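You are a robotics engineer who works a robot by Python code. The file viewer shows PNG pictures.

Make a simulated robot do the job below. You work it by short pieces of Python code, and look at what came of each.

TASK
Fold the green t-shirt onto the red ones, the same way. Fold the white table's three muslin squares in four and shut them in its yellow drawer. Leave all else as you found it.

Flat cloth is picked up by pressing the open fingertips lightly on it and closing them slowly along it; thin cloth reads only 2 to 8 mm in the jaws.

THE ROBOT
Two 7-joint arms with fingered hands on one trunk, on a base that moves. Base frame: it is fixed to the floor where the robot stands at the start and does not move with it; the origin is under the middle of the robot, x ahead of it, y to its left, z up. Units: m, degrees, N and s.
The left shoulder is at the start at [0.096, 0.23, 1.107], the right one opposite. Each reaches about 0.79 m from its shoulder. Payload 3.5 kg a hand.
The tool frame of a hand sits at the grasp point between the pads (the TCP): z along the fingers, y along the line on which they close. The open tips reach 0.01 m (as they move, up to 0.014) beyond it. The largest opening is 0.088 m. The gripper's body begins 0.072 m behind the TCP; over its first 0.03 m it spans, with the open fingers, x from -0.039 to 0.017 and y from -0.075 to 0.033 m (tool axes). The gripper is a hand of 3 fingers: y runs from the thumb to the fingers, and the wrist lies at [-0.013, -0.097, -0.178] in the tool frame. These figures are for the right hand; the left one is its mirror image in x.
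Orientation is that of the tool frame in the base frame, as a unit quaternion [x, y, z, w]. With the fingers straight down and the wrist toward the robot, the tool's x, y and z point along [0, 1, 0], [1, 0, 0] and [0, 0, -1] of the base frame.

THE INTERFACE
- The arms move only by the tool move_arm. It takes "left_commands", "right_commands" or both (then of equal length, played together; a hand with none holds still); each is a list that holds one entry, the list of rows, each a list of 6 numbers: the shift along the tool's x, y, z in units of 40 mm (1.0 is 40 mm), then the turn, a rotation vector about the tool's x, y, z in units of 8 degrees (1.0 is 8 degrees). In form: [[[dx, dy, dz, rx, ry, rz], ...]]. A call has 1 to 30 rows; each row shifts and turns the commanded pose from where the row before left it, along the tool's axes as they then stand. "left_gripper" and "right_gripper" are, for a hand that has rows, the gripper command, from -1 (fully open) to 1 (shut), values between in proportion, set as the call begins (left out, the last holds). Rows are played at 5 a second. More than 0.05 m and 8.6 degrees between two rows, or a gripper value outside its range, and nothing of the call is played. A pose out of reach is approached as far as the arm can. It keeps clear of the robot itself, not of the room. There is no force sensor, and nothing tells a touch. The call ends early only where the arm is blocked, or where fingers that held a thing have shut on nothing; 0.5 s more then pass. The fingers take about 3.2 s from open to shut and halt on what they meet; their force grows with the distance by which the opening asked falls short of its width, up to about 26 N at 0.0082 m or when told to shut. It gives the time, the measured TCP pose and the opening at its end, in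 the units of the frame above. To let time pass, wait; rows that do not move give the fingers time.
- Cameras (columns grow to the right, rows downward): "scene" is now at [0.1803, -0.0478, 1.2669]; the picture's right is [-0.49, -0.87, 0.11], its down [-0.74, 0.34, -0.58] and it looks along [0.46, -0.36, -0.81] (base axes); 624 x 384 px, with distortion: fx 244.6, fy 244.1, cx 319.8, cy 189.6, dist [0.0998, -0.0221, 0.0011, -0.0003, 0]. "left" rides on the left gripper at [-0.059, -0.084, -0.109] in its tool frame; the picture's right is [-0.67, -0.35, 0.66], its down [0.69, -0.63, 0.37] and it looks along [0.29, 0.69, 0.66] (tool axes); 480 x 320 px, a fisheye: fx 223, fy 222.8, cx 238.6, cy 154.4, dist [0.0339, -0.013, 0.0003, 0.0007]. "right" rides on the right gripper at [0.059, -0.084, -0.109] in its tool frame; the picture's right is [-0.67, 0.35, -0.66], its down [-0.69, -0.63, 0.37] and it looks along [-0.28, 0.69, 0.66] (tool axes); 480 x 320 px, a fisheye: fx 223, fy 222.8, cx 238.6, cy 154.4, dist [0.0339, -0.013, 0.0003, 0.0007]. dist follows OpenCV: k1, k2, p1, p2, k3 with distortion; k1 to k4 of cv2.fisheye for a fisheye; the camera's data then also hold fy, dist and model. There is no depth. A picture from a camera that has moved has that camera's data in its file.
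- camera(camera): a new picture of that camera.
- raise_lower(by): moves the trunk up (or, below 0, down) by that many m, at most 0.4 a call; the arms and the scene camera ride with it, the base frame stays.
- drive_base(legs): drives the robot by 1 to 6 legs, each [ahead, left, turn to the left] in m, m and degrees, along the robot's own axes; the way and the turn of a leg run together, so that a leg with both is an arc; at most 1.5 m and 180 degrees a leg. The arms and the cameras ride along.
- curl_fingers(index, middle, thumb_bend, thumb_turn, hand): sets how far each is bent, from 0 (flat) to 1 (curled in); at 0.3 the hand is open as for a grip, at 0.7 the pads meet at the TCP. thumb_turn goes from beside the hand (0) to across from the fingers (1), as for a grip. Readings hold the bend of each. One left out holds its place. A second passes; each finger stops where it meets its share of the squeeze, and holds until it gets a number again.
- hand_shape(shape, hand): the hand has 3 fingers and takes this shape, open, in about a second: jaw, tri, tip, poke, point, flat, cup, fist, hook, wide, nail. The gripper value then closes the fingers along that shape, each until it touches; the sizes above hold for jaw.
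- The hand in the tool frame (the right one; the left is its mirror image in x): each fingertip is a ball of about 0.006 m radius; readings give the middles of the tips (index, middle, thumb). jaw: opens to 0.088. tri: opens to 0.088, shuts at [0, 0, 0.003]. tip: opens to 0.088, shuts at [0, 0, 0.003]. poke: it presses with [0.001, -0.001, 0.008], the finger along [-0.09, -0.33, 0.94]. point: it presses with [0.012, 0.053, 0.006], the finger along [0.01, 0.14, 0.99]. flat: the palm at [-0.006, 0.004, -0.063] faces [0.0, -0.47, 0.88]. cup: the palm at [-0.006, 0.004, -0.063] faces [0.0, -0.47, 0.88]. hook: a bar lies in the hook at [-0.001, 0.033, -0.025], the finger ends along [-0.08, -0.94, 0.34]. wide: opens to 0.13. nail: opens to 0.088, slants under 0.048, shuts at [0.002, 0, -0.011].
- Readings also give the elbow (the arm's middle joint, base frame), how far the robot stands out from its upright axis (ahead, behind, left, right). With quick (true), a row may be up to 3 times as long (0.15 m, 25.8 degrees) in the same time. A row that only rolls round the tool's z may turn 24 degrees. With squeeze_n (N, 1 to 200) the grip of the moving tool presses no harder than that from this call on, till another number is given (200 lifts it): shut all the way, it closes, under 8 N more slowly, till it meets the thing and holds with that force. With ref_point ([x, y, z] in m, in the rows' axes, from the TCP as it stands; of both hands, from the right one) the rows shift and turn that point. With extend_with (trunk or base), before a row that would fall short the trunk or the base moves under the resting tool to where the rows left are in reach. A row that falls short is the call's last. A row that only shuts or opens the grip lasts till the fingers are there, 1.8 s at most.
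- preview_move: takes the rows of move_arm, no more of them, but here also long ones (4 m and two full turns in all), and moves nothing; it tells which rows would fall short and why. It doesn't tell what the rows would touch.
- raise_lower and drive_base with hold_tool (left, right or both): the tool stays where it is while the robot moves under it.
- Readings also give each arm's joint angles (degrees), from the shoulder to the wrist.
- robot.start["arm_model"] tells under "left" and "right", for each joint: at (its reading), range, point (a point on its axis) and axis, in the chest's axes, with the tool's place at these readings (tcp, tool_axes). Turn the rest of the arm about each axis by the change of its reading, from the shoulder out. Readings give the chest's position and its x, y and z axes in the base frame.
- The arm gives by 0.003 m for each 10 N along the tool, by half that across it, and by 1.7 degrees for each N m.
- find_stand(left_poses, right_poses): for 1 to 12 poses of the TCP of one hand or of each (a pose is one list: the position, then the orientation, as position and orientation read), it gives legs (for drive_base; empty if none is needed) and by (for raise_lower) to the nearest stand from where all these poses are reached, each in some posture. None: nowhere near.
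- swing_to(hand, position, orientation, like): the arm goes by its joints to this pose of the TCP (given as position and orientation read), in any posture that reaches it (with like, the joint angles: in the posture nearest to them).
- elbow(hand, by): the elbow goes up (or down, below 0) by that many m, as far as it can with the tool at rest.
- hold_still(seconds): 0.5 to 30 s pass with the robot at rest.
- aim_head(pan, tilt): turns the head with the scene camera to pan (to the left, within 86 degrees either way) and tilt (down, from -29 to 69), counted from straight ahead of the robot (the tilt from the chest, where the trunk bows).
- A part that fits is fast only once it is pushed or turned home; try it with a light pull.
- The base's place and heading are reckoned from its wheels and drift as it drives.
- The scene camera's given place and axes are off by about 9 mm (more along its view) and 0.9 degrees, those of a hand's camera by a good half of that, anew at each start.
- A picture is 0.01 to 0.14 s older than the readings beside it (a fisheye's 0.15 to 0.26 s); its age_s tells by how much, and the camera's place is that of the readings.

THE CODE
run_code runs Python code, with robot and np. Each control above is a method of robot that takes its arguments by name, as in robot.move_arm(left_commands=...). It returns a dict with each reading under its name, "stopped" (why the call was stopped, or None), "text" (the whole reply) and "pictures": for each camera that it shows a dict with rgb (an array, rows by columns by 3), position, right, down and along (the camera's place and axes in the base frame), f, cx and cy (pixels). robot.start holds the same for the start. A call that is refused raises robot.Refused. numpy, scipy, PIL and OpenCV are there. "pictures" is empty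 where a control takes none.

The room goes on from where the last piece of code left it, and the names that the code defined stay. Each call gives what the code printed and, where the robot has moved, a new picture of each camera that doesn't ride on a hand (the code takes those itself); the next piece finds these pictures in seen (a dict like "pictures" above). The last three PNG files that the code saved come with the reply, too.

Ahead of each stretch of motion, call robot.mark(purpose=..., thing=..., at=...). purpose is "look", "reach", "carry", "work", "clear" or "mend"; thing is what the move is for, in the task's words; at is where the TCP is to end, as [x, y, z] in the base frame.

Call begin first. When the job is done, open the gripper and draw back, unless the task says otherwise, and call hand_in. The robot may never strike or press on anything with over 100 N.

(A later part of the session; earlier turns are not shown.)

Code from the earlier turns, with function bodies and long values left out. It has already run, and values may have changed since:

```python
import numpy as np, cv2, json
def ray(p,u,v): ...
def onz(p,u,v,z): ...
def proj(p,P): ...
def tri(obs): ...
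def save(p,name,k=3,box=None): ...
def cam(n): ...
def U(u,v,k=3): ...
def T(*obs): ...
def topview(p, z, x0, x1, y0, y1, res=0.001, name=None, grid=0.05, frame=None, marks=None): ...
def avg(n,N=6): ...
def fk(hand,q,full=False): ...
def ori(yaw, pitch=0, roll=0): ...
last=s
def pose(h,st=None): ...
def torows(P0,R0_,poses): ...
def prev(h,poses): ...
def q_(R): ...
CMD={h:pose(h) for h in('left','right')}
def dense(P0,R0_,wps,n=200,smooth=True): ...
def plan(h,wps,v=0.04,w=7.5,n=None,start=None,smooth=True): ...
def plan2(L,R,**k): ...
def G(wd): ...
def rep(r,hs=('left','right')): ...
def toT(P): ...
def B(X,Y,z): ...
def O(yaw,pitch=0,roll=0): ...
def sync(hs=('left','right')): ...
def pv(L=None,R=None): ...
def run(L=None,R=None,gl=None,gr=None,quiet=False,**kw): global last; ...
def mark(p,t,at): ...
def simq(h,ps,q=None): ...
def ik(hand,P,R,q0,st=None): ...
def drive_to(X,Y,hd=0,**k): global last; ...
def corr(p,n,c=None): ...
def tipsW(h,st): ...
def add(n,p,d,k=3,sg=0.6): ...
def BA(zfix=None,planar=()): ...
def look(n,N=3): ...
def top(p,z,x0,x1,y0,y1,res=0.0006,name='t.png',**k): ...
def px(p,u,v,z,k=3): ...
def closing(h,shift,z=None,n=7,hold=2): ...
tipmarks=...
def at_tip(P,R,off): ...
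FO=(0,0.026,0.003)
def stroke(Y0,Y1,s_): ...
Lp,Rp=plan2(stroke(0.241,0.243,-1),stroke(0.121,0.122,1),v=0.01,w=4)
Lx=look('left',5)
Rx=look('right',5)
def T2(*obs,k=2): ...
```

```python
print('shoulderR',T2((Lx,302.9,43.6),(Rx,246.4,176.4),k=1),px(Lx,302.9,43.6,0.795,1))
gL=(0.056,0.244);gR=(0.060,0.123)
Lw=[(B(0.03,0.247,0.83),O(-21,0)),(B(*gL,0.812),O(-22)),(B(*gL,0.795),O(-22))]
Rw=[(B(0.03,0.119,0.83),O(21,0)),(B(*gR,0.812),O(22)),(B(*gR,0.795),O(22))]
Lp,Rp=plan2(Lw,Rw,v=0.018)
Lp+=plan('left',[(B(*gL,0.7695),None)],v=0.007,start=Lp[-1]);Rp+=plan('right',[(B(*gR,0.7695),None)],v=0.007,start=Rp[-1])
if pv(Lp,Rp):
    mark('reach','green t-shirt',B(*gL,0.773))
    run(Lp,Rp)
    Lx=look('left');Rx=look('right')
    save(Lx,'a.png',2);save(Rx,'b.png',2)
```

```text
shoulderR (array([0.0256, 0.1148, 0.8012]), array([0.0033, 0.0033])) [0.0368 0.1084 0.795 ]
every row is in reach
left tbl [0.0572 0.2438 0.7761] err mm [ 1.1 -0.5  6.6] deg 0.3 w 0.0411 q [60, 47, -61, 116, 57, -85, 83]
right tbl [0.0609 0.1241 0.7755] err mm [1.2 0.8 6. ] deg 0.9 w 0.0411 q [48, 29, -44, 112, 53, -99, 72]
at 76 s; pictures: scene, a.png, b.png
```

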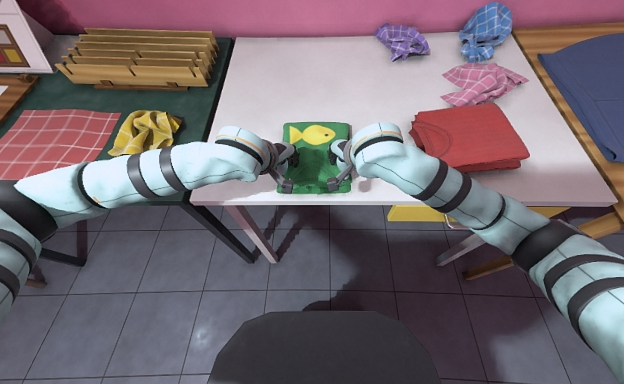

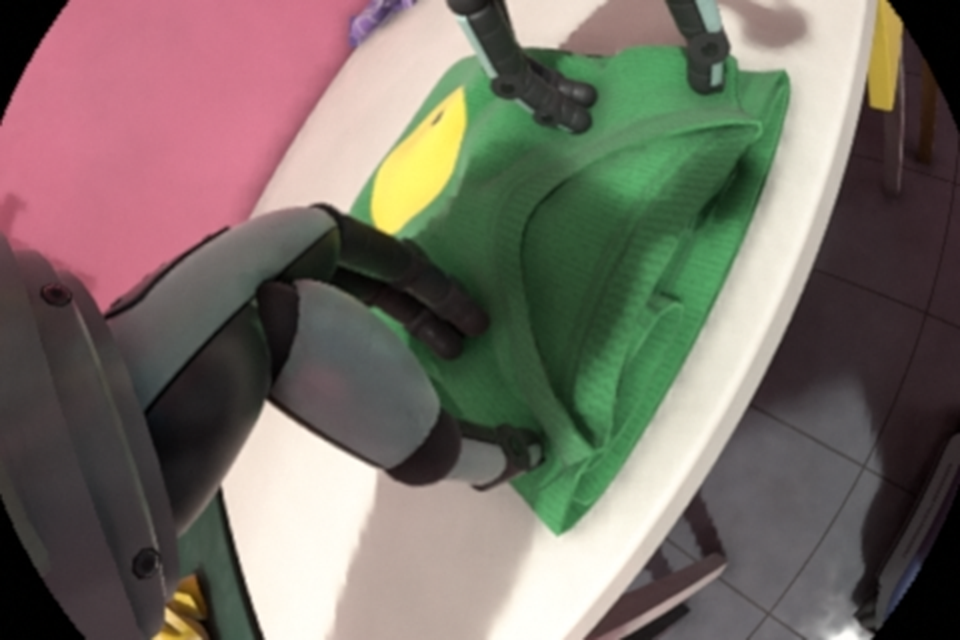

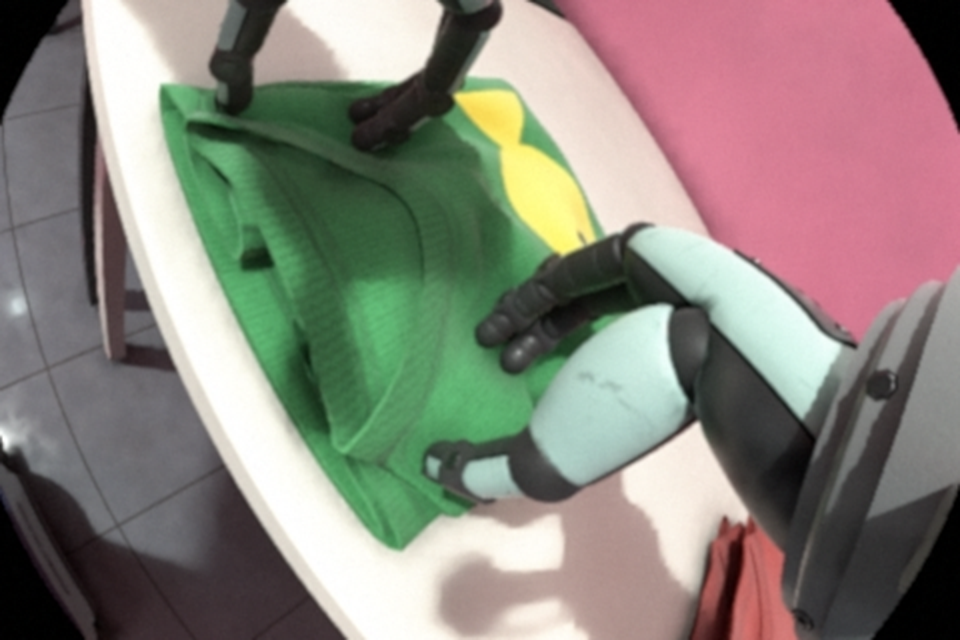

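```python
run(closing('left',0.016,0.771,n=8,hold=2),closing('right',0.016,0.771,n=8,hold=2),gl=1,gr=1)
print(last['left_fingertips'],last['right_fingertips'])
mark('carry','green t-shirt',B(0.13,-0.1,0.83))
pl,pr=toT(CMD['left'][0]),toT(CMD['right'][0])
Lw=[(B(pl[0]+0.002,pl[1]+0.002,0.80),None),(B(pl[0]+0.012,pl[1]+0.004,0.83),None)]
Rw=[(B(pr[0]+0.002,pr[1]-0.002,0.80),None),(B(pr[0]+0.012,pr[1]-0.004,0.83),None)]
run(*plan2(Lw,Rw,v=0.015))
Lx=look('left');Rx=look('right')
save(Lx,'a.png',2);save(Rx,'b.png',2);save(look('scene'),'c.png',8,(250,100,390,220))
```

```text
left tbl [0.071  0.2374 0.7748] err mm [-0.  -0.6  3.8] deg 0.3 w 0.0059 q [62, 46, -62, 113, 58, -83, 82]
right tbl [0.0758 0.1297 0.7751] err mm [1.1 0.5 4.1] deg 0.2 w 0.0092 q [50, 28, -43, 108, 54, -98, 71]
[[-0.0051, 0.0008, 0.0014], [0.0089, 0.0024, 0.0014], [-0.0007, -0.0098, 0.0011]] [[0.0039, 0.006, 0.0021], [-0.0095, 0.0045, 0.0012], [0.0012, -0.0113, 0.0019]]
left tbl [0.0841 0.2422 0.8303] err mm [ 1.3 -0.1  0.3] deg 0.4 w 0.0 q [68, 49, -58, 115, 68, -88, 83]
right tbl [0.0882 0.1257 0.8294] err mm [ 1.5  0.3 -0.6] deg 0.2 w 0.0 q [56, 29, -39, 110, 64, -107, 75]
at 81 s; pictures: scene, a.png, b.png, c.png
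```

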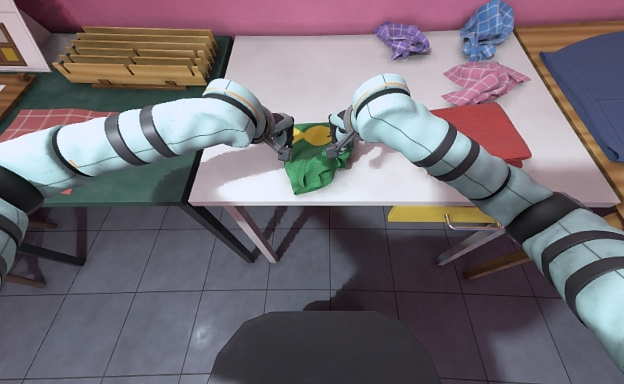

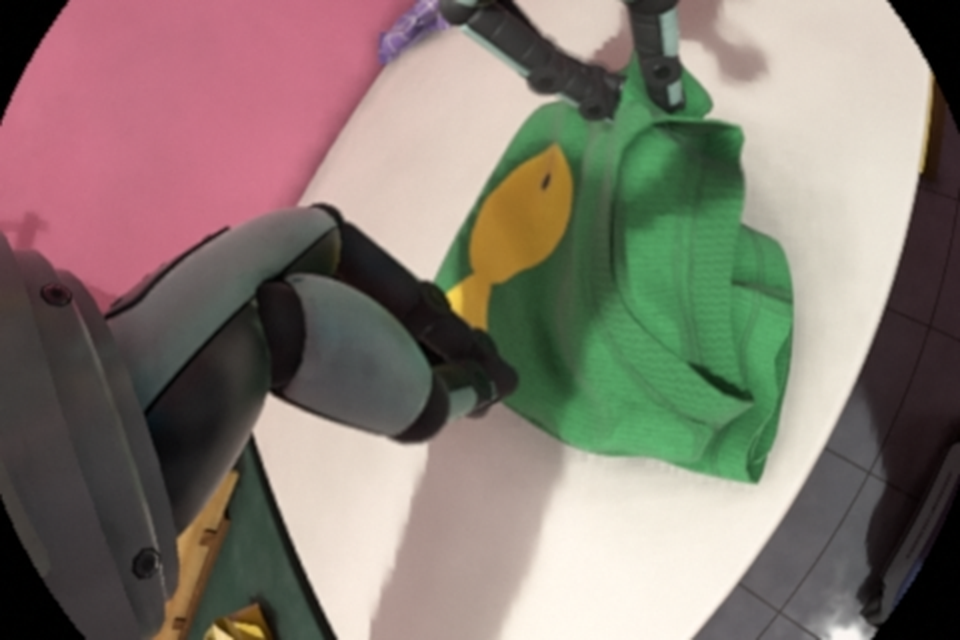

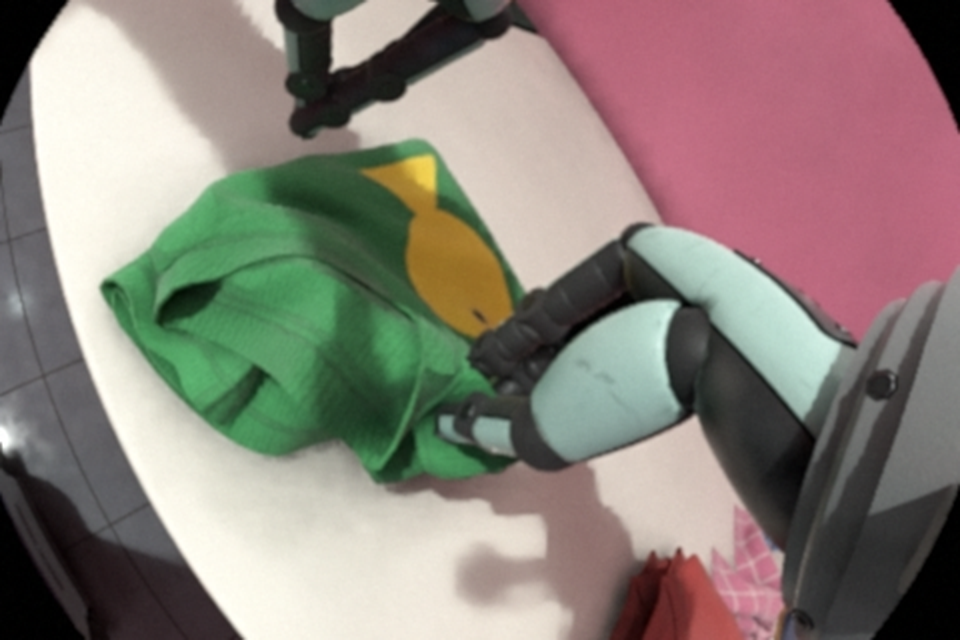

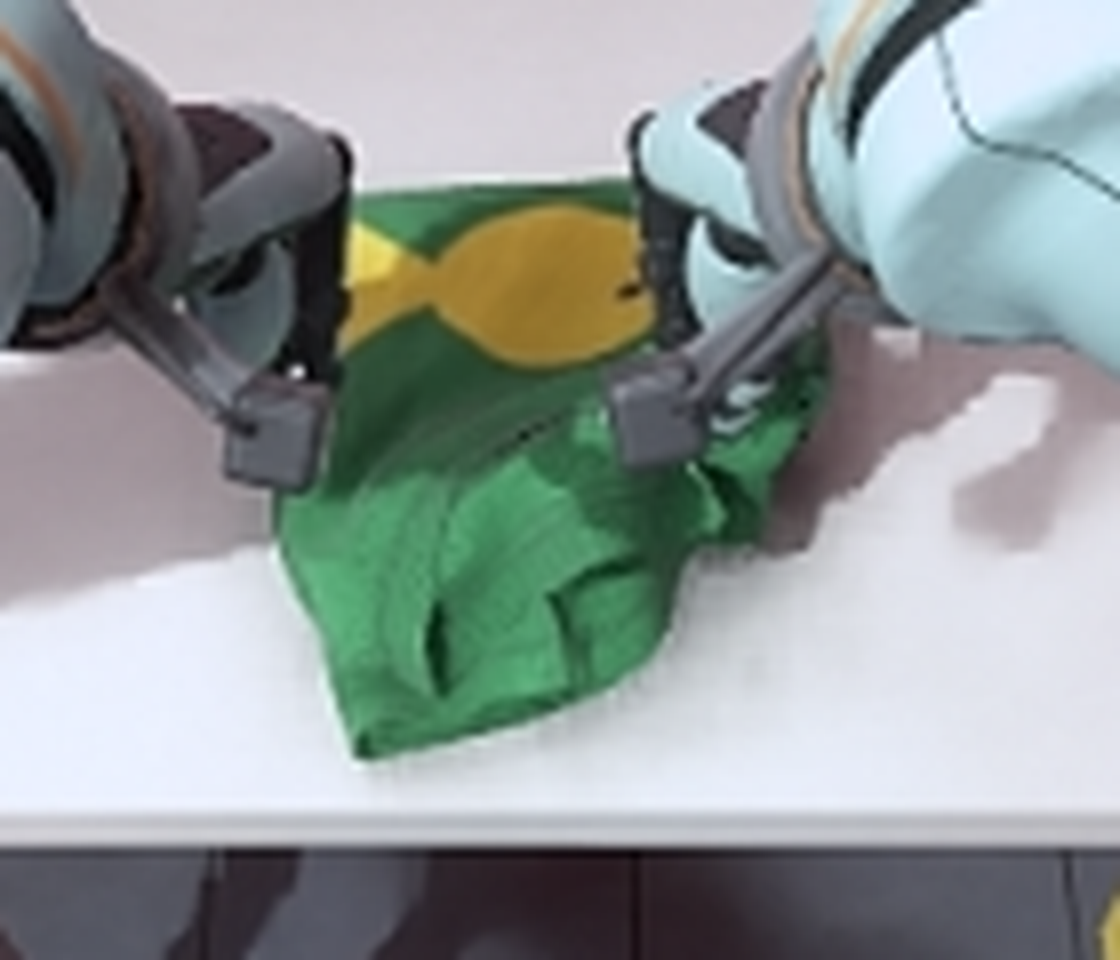

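```python
mark('mend','green t-shirt',B(0.06,0.235,0.775))
Lw=[(B(0.062,0.238,0.825),O(-22))]
Rw=[(B(0.074,0.122,0.80),None),(B(0.066,0.122,0.783),None)]
Lp,Rp=plan2(Lw,Rw,v=0.006)
run(Lp,Rp,gl=G(0.056))
Lx=look('left');Rx=look('right')
save(Lx,'a.png',2);save(Rx,'b.png',2)
top(Lx,0.785,-0.03,0.23,0.05,0.31,res=0.0003,grid=0.02,name='c.png',marks=tipmarks('left')+tipmarks('right'));
print(last['left_fingertips'])
```

```text
left tbl [0.0634 0.2378 0.8244] err mm [ 1.3 -0.5 -0.6] deg 0.4 w 0.0548 q [67, 49, -59, 119, 67, -91, 87]
right tbl [0.0679 0.1224 0.7834] err mm [ 1.9 -0.1  0.4] deg 0.0 w 0.0 q [49, 29, -42, 112, 56, -101, 73]
[[-0.0048, 0.034, 0.0032], [0.0091, 0.0341, 0.0025], [0.0008, -0.0356, 0.0019]]
at 83 s; pictures: scene, a.png, b.png, c.png
```

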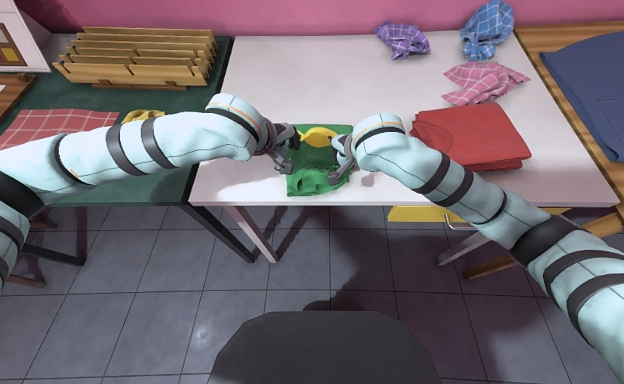

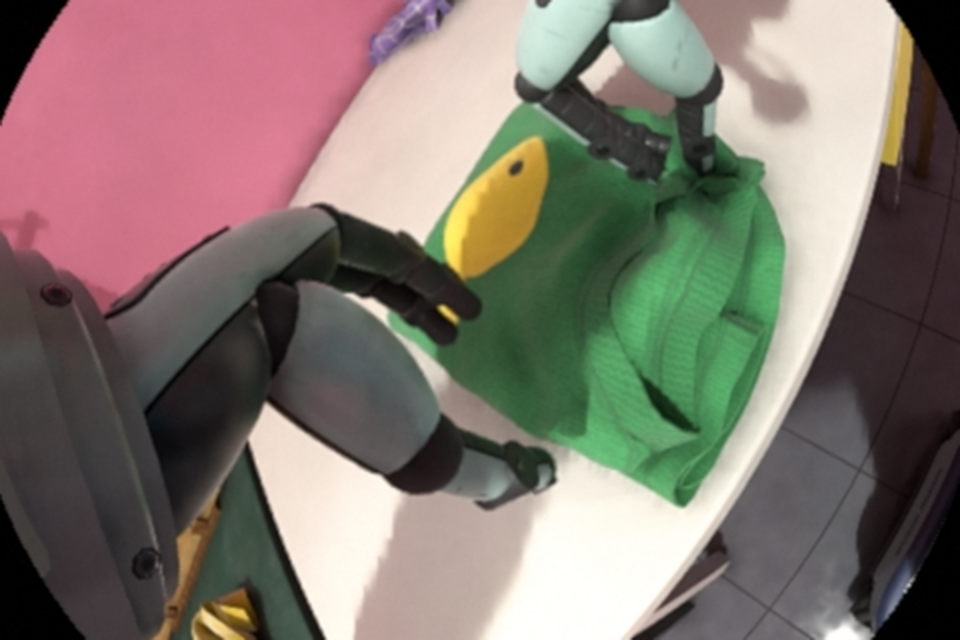

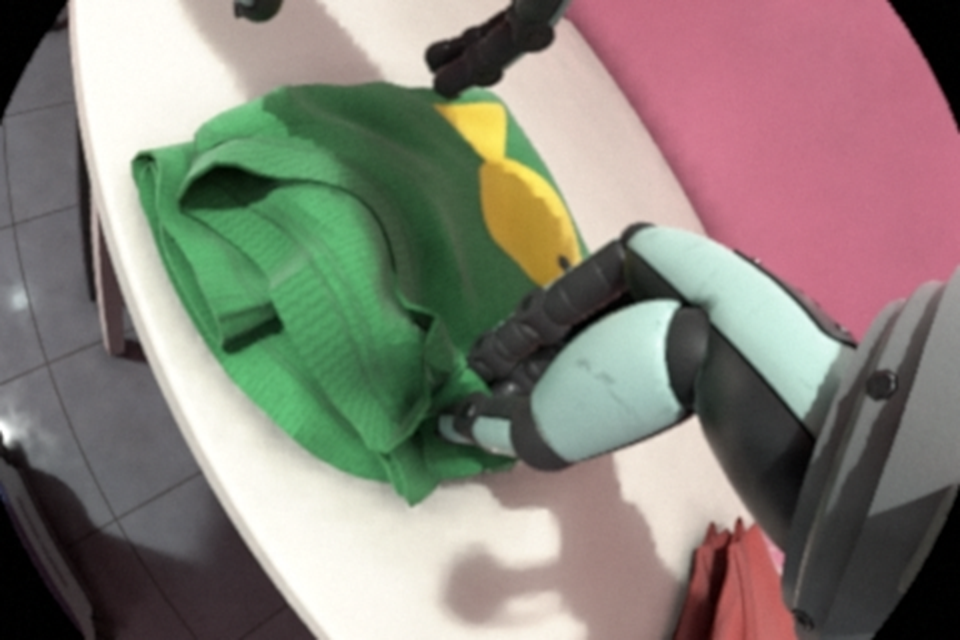

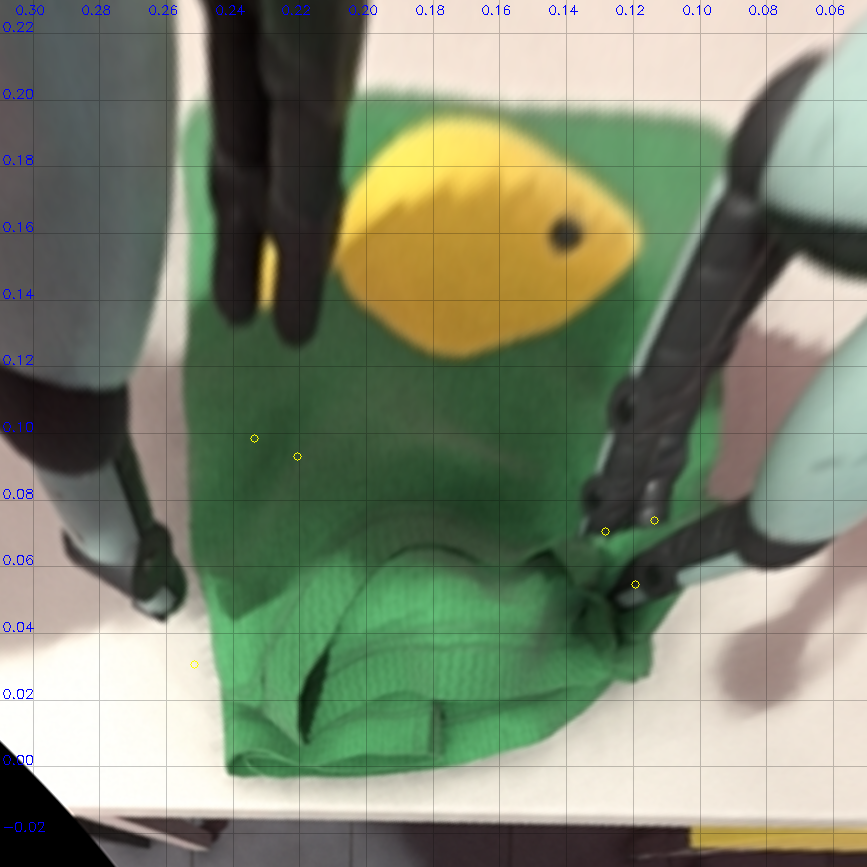

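```python
gL=(0.060,0.219)
Lp=plan('left',[(B(*gL,0.803),O(-22))],v=0.015)
Lp+=plan('left',[(B(*gL,0.770),None)],v=0.007,start=Lp[-1])
if pv(Lp):
    run(Lp)
    run(closing('left',0.018,0.7695,n=11,hold=3),gl=1)
    print(last['left_fingertips'],last['left_bend'])
    save(look('right'),'c.png',2)
    pl,pr=toT(CMD['left'][0]),toT(CMD['right'][0])
    Lw=[(B(pl[0],pl[1]+0.004,0.79),None),(B(pl[0]+0.005,pl[1]+0.012,0.81),None)]
    Rw=[(B(pr[0]+0.002,pr[1]-0.002,0.795),None),(B(pr[0]+0.012,pr[1]-0.004,0.81),None)]
    run(*plan2(Lw,Rw,v=0.009))
    Lx=look('left');Rx=look('right')
    save(Lx,'a.png',2);save(Rx,'b.png',2)
    print(last['left_fingertips'],last['right_fingertips'])
```

```text
every row is in reach
left tbl [0.0611 0.2181 0.7768] err mm [ 0.9 -1.2  6.8] deg 0.9 w 0.054 q [63, 43, -62, 114, 56, -87, 86]
left tbl [0.077  0.2119 0.7747] err mm [ 0.3 -0.4  5.2] deg 0.3 w 0.0137 q [64, 42, -62, 110, 57, -85, 84]
[[-0.0044, 0.0081, -0.0001], [0.0088, 0.0078, 0.001], [-0.0019, -0.0079, -0.0005]] [0.71, 0.7, 0.64, 1.0]
left tbl [0.0825 0.2239 0.8096] err mm [ 0.8 -0.5 -0.4] deg 0.3 w 0.0 q [67, 45, -60, 113, 64, -88, 84]
right tbl [0.0796 0.1188 0.8097] err mm [ 1.8  0.4 -0.3] deg 0.0 w 0.0 q [52, 30, -40, 112, 60, -105, 73]
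[[-0.0056, 0.0079, 0.003], [0.0109, 0.0007, 0.0021], [-0.0044, -0.0051, 0.0004]] [[0.0046, 0.0046, 0.0044], [-0.0103, 0.0023, 0.0039], [0.0021, -0.0135, 0.0031]]
at 92 s; pictures: scene, c.png, a.png, b.png
```

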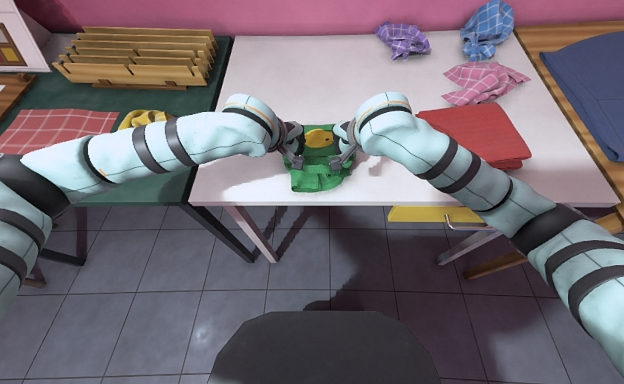

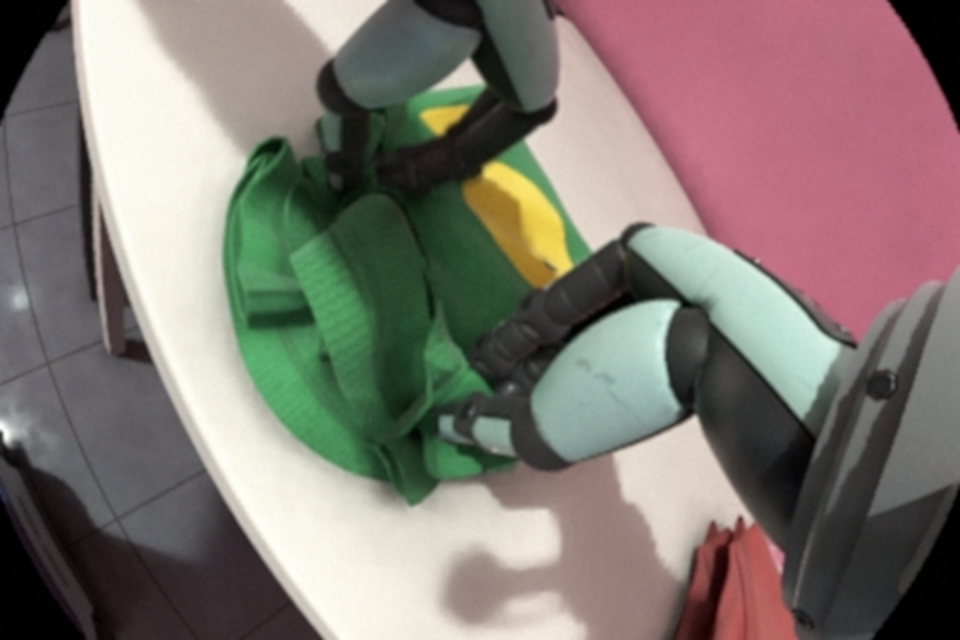

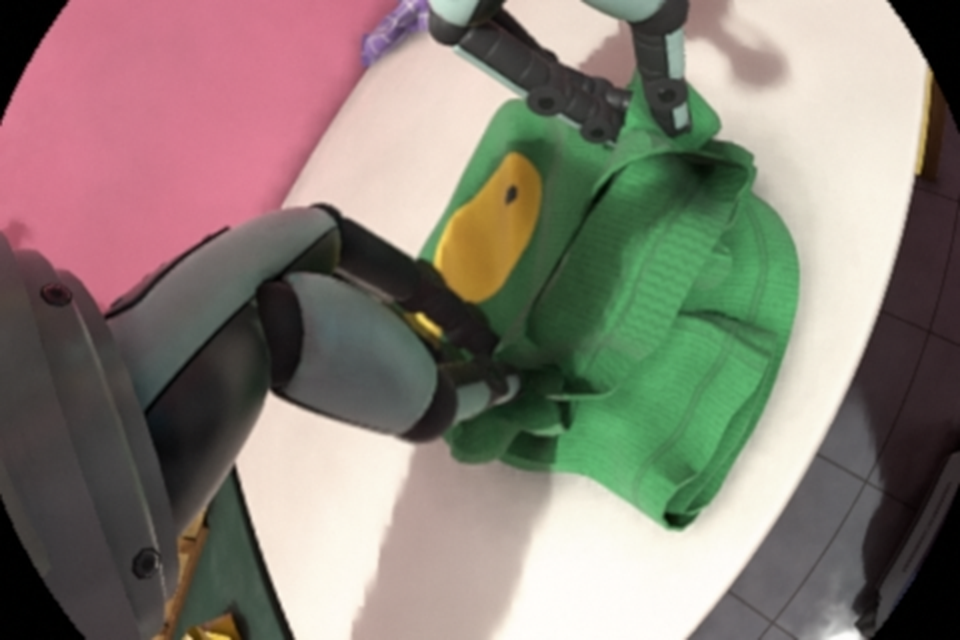

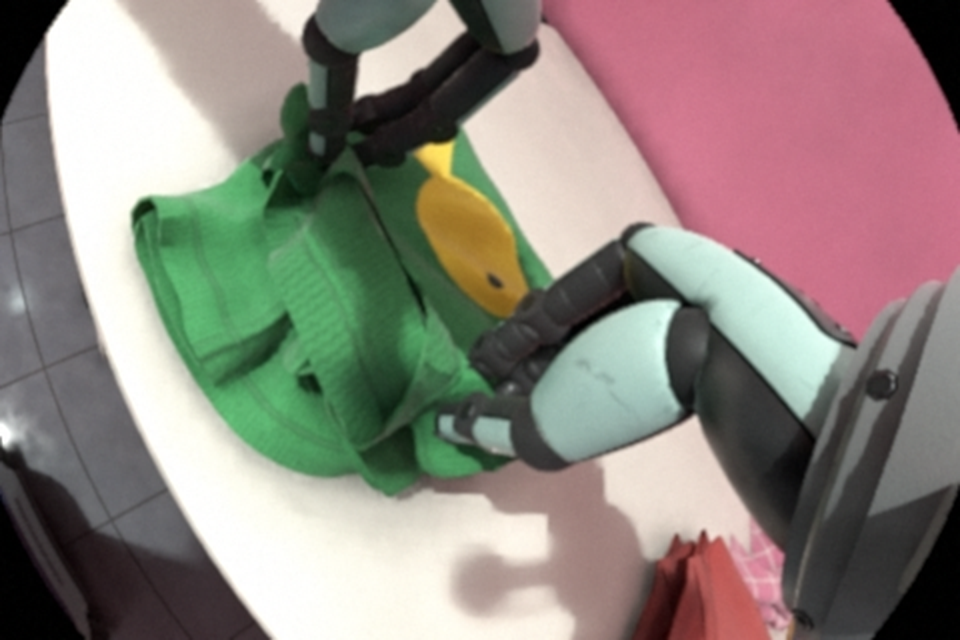

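```python
Lw=[(B(0.078,0.227,0.795),None),(B(0.076,0.227,0.780),None)]
Rw=[(B(0.074,0.119,0.795),None),(B(0.072,0.120,0.7765),None)]
run(*plan2(Lw,Rw,v=0.009))
run(closing('left',-0.026,n=10,hold=1),closing('right',-0.02,n=8,hold=3),gl=G(0.055),gr=G(0.044))
Lx=look('left');Rx=look('right')
save(Lx,'a.png',2);save(Rx,'b.png',2)
top(Lx,0.775,-0.05,0.23,0.05,0.31,res=0.0003,grid=0.02,name='c.png',marks=tipmarks('left')+tipmarks('right'));
```

```text
left tbl [0.0757 0.2261 0.7808] err mm [-0.5 -0.8  0.8] deg 0.1 w 0.0 q [64, 44, -62, 112, 59, -84, 83]
right tbl [0.0733 0.1205 0.7792] err mm [1.4 0.2 2.7] deg 0.2 w 0.0 q [49, 29, -42, 110, 55, -99, 71]
left tbl [0.0522 0.2366 0.7795] err mm [ 0.2 -0.2 -0.5] deg 0.1 w 0.0274 q [62, 47, -62, 118, 58, -87, 86]
right tbl [0.0552 0.1128 0.7769] err mm [ 1.8 -0.1  0.4] deg 0.0 w 0.0211 q [46, 31, -42, 114, 54, -101, 73]
at 100 s; pictures: scene, a.png, b.png, c.png
```

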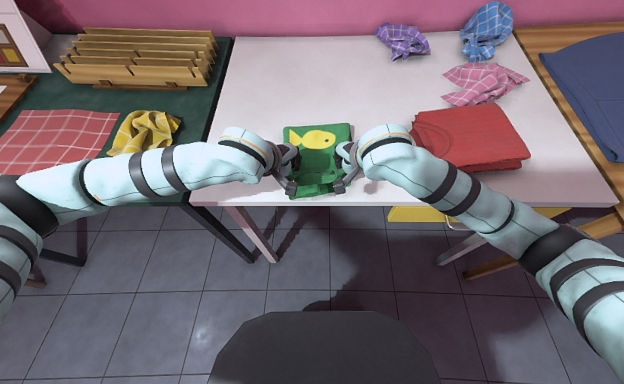

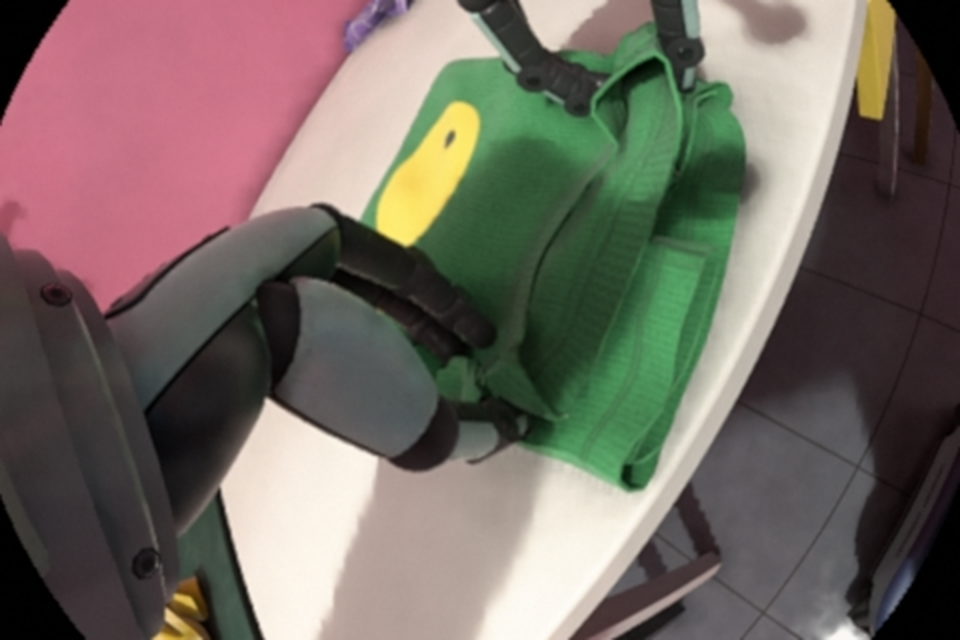

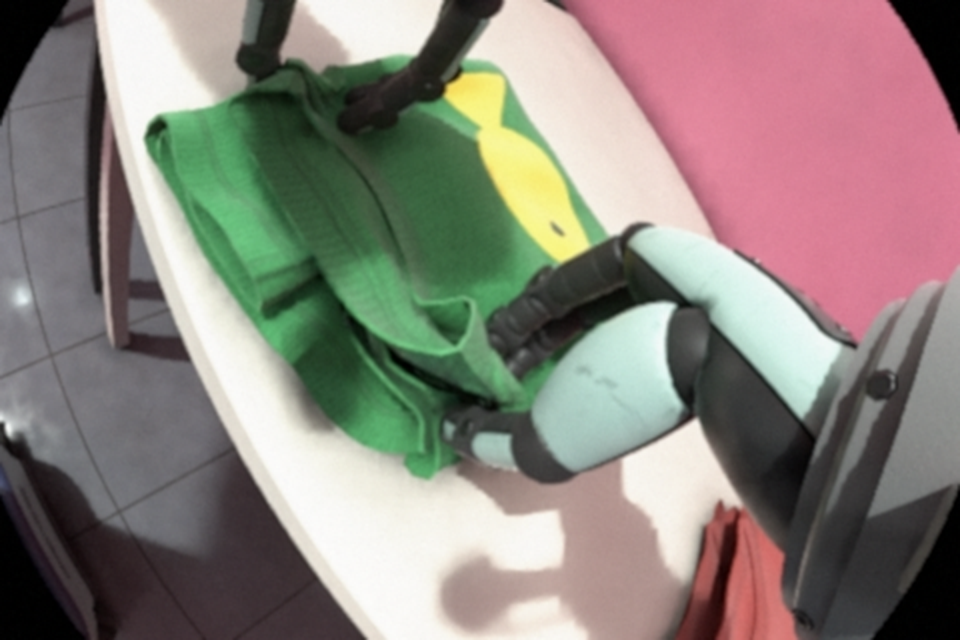

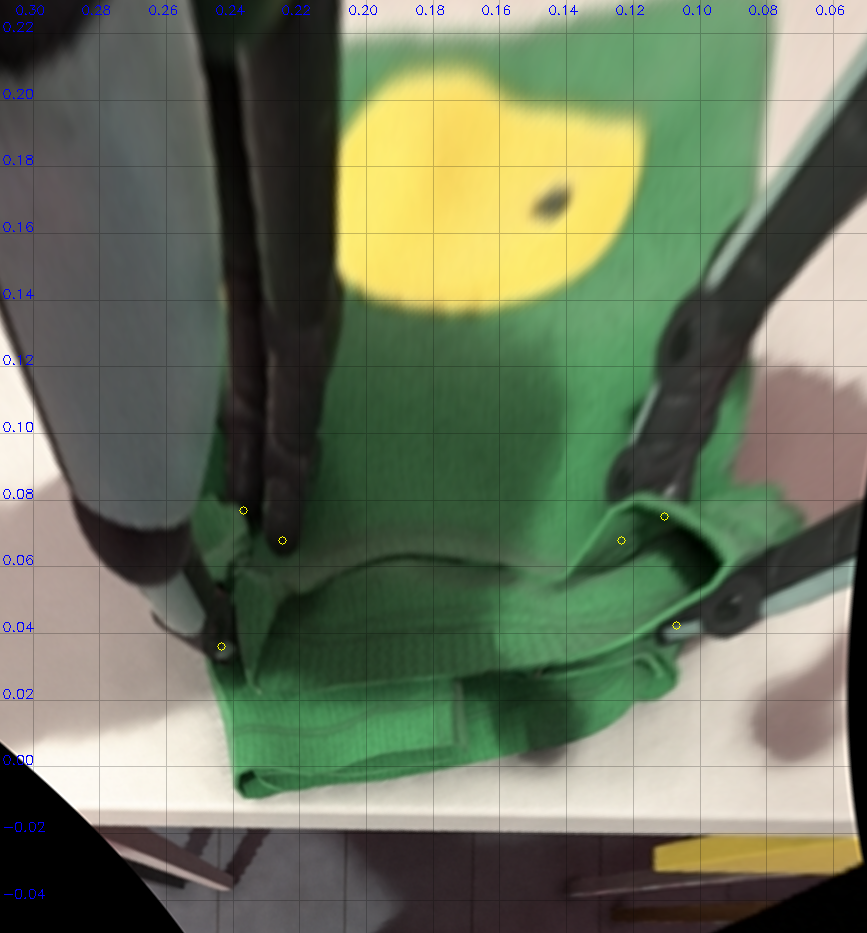

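```python
r=robot.camera(camera='left'); print(r['text'])
Lx=look('left');Rx=look('right')
save(Lx,'a.png',2);save(Rx,'b.png',2)
```

```text
taken
at 100 s; pictures: a.png, b.png
```

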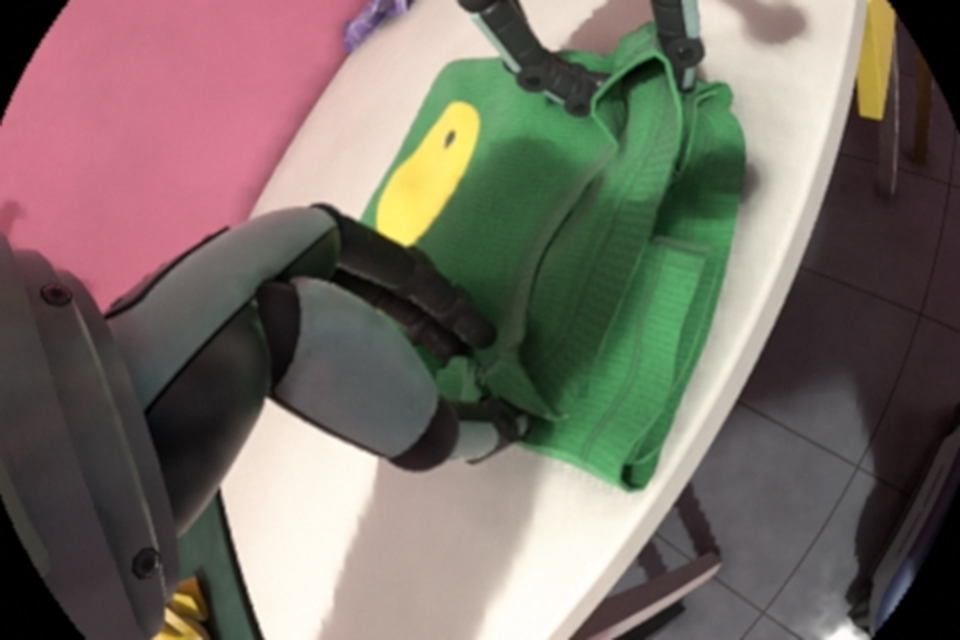

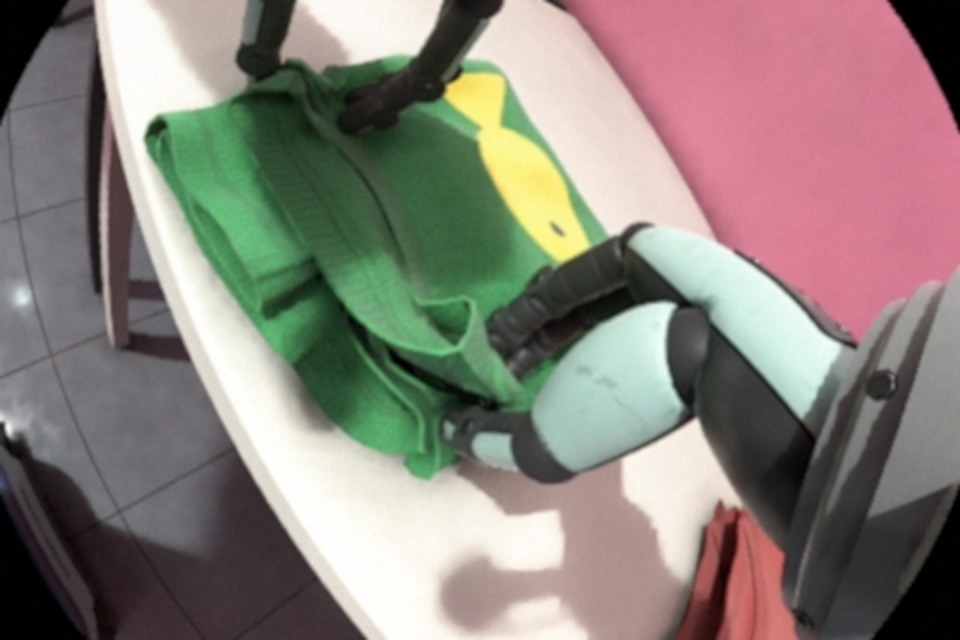

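```python
print(last['left_fingertips'],last['right_fingertips'],last['left_bend'],last['right_bend'])
TH=(0,-0.017,0.003)
Rw=[at_tip(B(0.036,0.106,0.7715),O(20,12),TH),at_tip(B(0.012,0.102,0.7705),O(18,14),TH),at_tip(B(0.005,0.102,0.785),O(16,0),TH),(B(-0.005,0.112,0.789),O(16,-10)),(B(-0.02,0.110,0.792),O(16,-10)),(B(-0.02,0.108,0.825),O(18,-5))]
Lw=[(B(0.052,0.237,0.786),O(-20,-6)),(B(0.035,0.240,0.789),O(-18,-10)),(B(0.015,0.243,0.789),O(-16,-10)),(B(-0.01,0.246,0.789),O(-16,-10)),(B(-0.022,0.248,0.792),O(-16,-10)),(B(-0.022,0.25,0.825),O(-18,-5))]
Lp,Rp=plan2(Lw,Rw,v=0.009,w=4)
print(len(Lp))
if pv(Lp,Rp):
    run(Lp,Rp,gl=G(0.03),gr=G(0.024))
    Lx=look('left');Rx=look('right')
    save(Lx,'a.png',6,(160,15,370,225));save(Rx,'b.png',6,(110,25,320,235))
    Sx=look('scene'); top(Sx,0.78,-0.08,0.30,0.0,0.38,res=0.0004,name='t.png');
```

```text
[[-0.0047, 0.0189, 0.0026], [0.0097, 0.0228, 0.0034], [0.0004, -0.0177, 0.0023]] [[0.0053, 0.0157, 0.0025], [-0.0094, 0.0175, 0.0035], [-0.0007, -0.0141, 0.0022]] [0.58, 0.54, 0.59, 1.0] [0.63, 0.6, 0.61, 1.0]
18
every row is in reach
left tbl [-0.0213  0.2496  0.8239] err mm [ 0.6 -0.6 -1.1] deg 0.3 w 0.0314 q [67, 52, -63, 134, 74, -106, 108]
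right tbl [-0.0186  0.1083  0.8246] err mm [ 1.4 -0.1 -0.4] deg 0.3 w 0.0237 q [43, 24, -37, 130, 75, -139, 97]
at 104 s; pictures: scene, a.png, b.png, t.png
```

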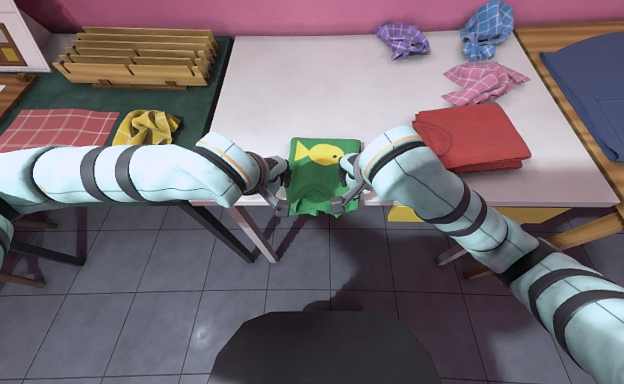

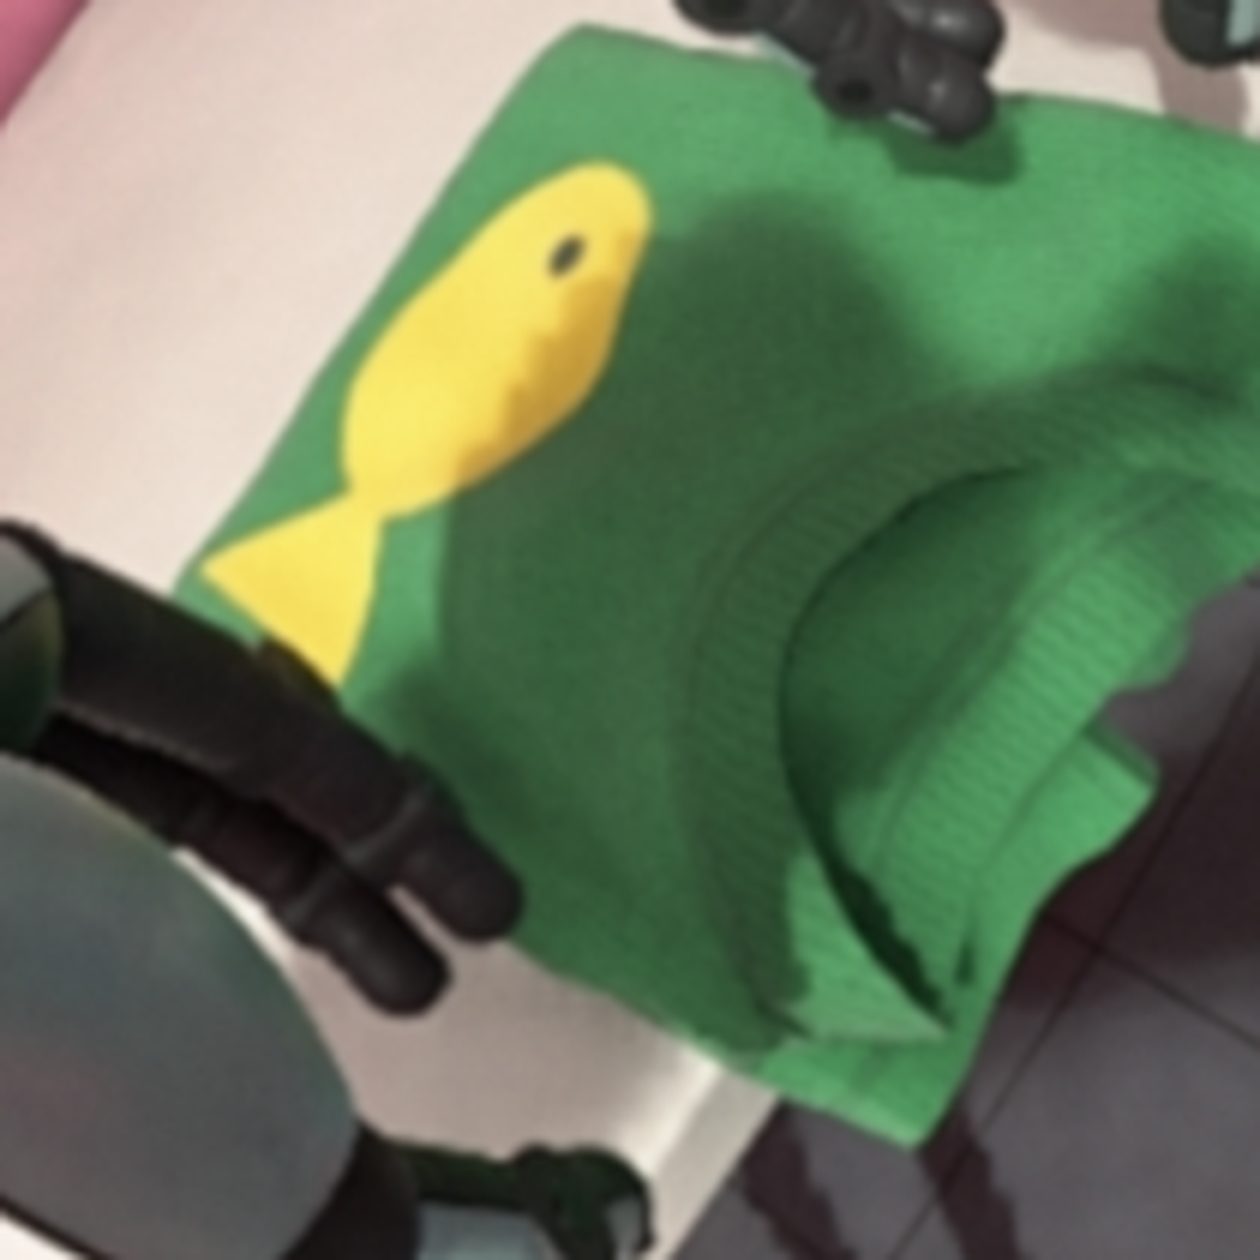

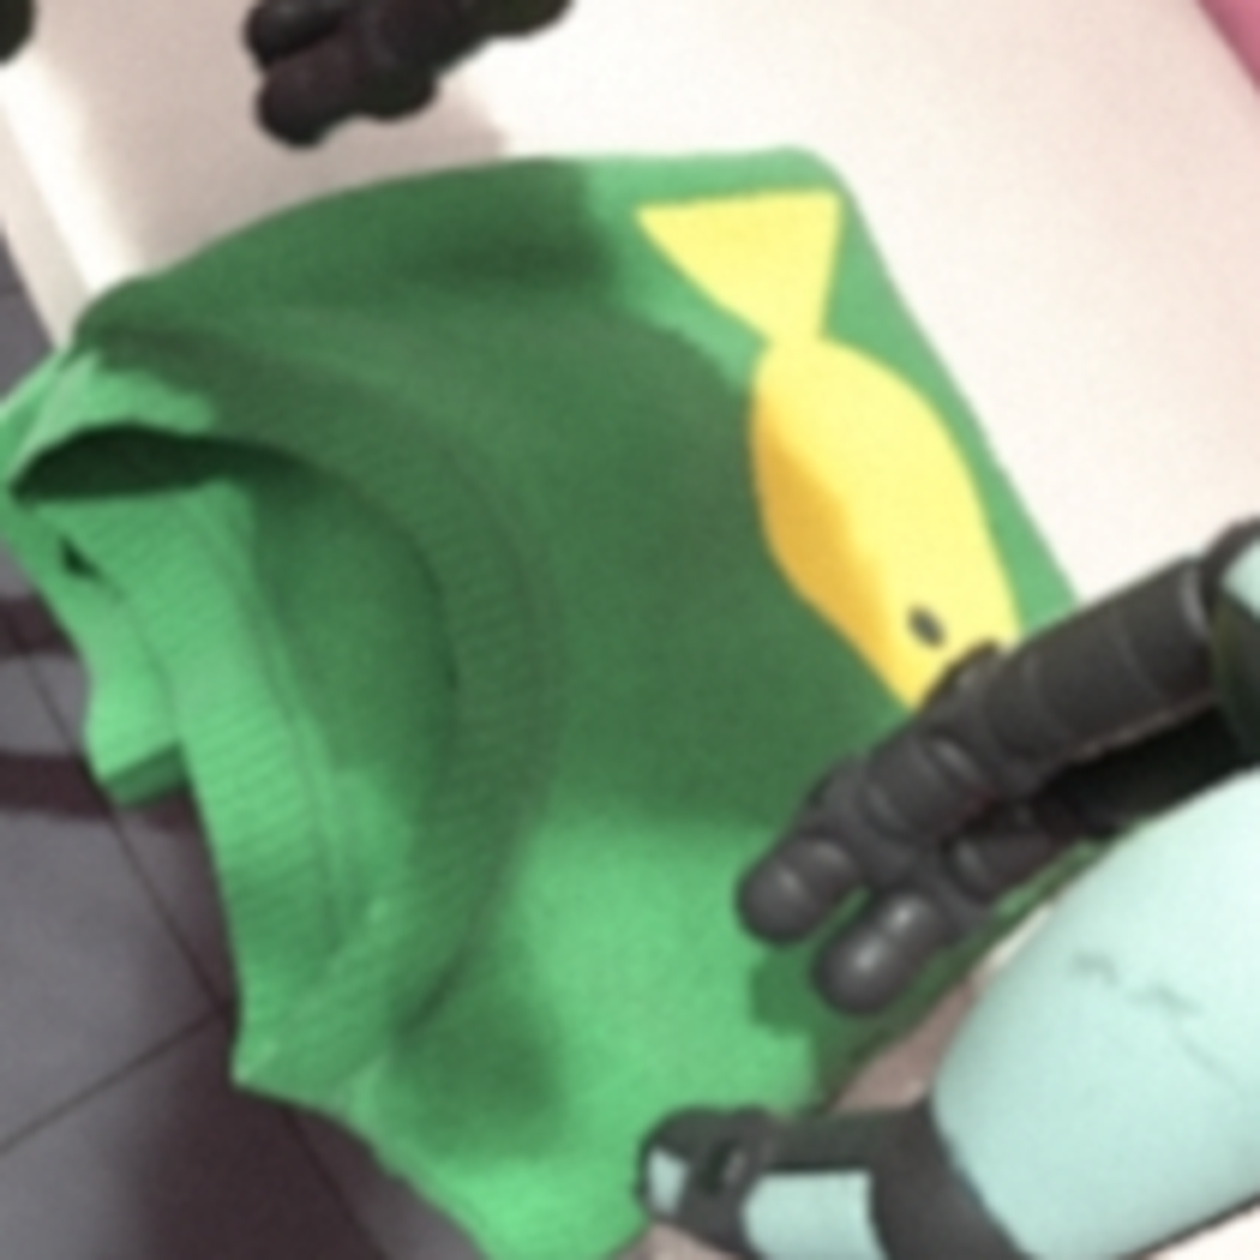

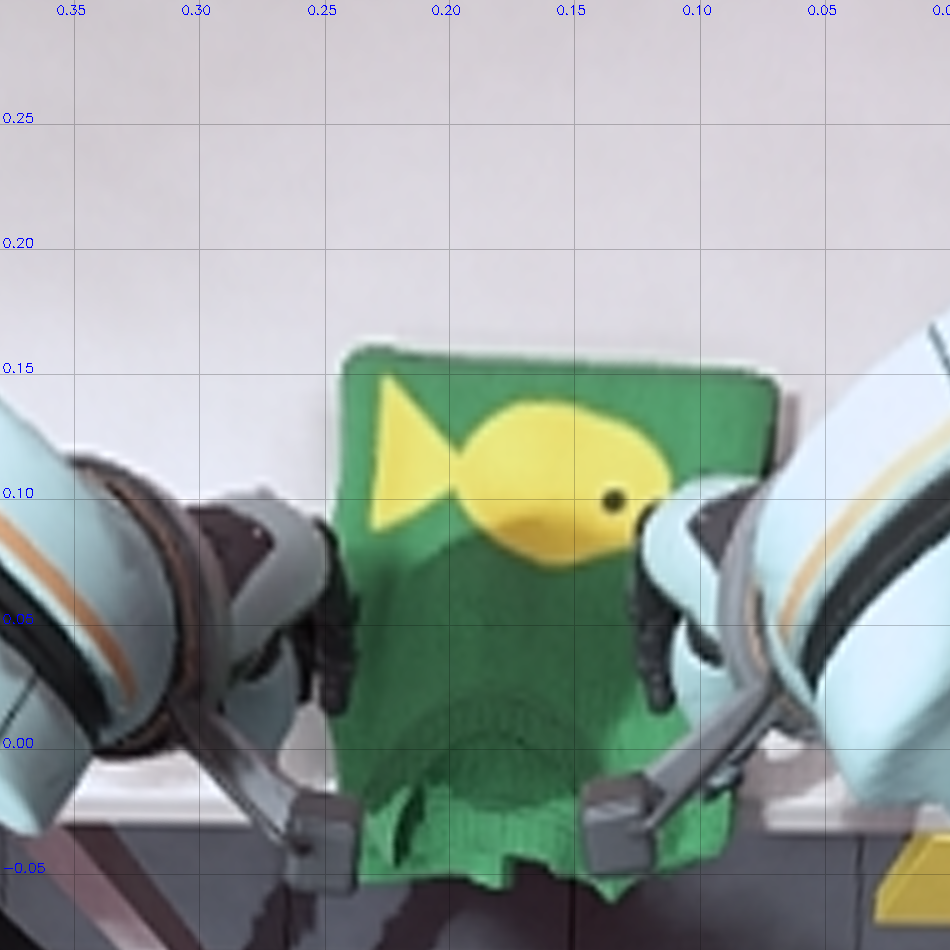

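```python
save(Lx,'a.png',3);save(Rx,'b.png',3)
def Lc(u,v): return ((160+u/6)*3,(15+v/6)*3)
def Rc(u,v): return ((110+u/6)*3,(25+v/6)*3)
print('neckL',T2((Lx,*Lc(950,1035)),(Rx,*Rc(12,495)),k=3))
print('flap corner',T2((Lx,*Lc(1158,785)),(Rx,*Rc(105,785)),k=3))
print('hemL',[px(Lx,*Lc(918,1147),z) for z in(0.75,0.76,0.77)])
print('table edge',px(Lx,*Lc(720,1070),0.76),px(Lx,*Lc(650,1180),0.76),px(Rx,*Rc(90,300),0.76),px(Rx,*Rc(0,90),0.76))
for p_ in (50,60):
    pv([(B(-0.06,0.24,0.80),O(-16,30)),(B(-0.06,0.235,0.775),O(-16,p_)),(B(-0.03,0.225,0.775),O(-16,p_))],[(B(-0.06,0.10,0.80),O(16,30)),(B(-0.06,0.095,0.775),O(16,p_)),(B(-0.03,0.105,0.775),O(16,p_))])
```

```text
neckL (array([-0.038 ,  0.2234,  0.7592]), array([0.0001, 0.0001]))
flap corner (array([-0.0453,  0.178 ,  0.7571]), array([0.0001, 0.0001]))
hemL [array([-0.0396,  0.2399,  0.75  ]), array([-0.0433,  0.2388,  0.76  ]), array([-0.047 ,  0.2378,  0.77  ])]
table edge [-0.0097  0.2467  0.76  ] [-0.0099  0.267   0.76  ] [-0.0117  0.2517  0.76  ] [-0.0098  0.2995  0.76  ]
every row is in reach
every row is in reach
at 104 s; pictures: scene, a.png, b.png
```

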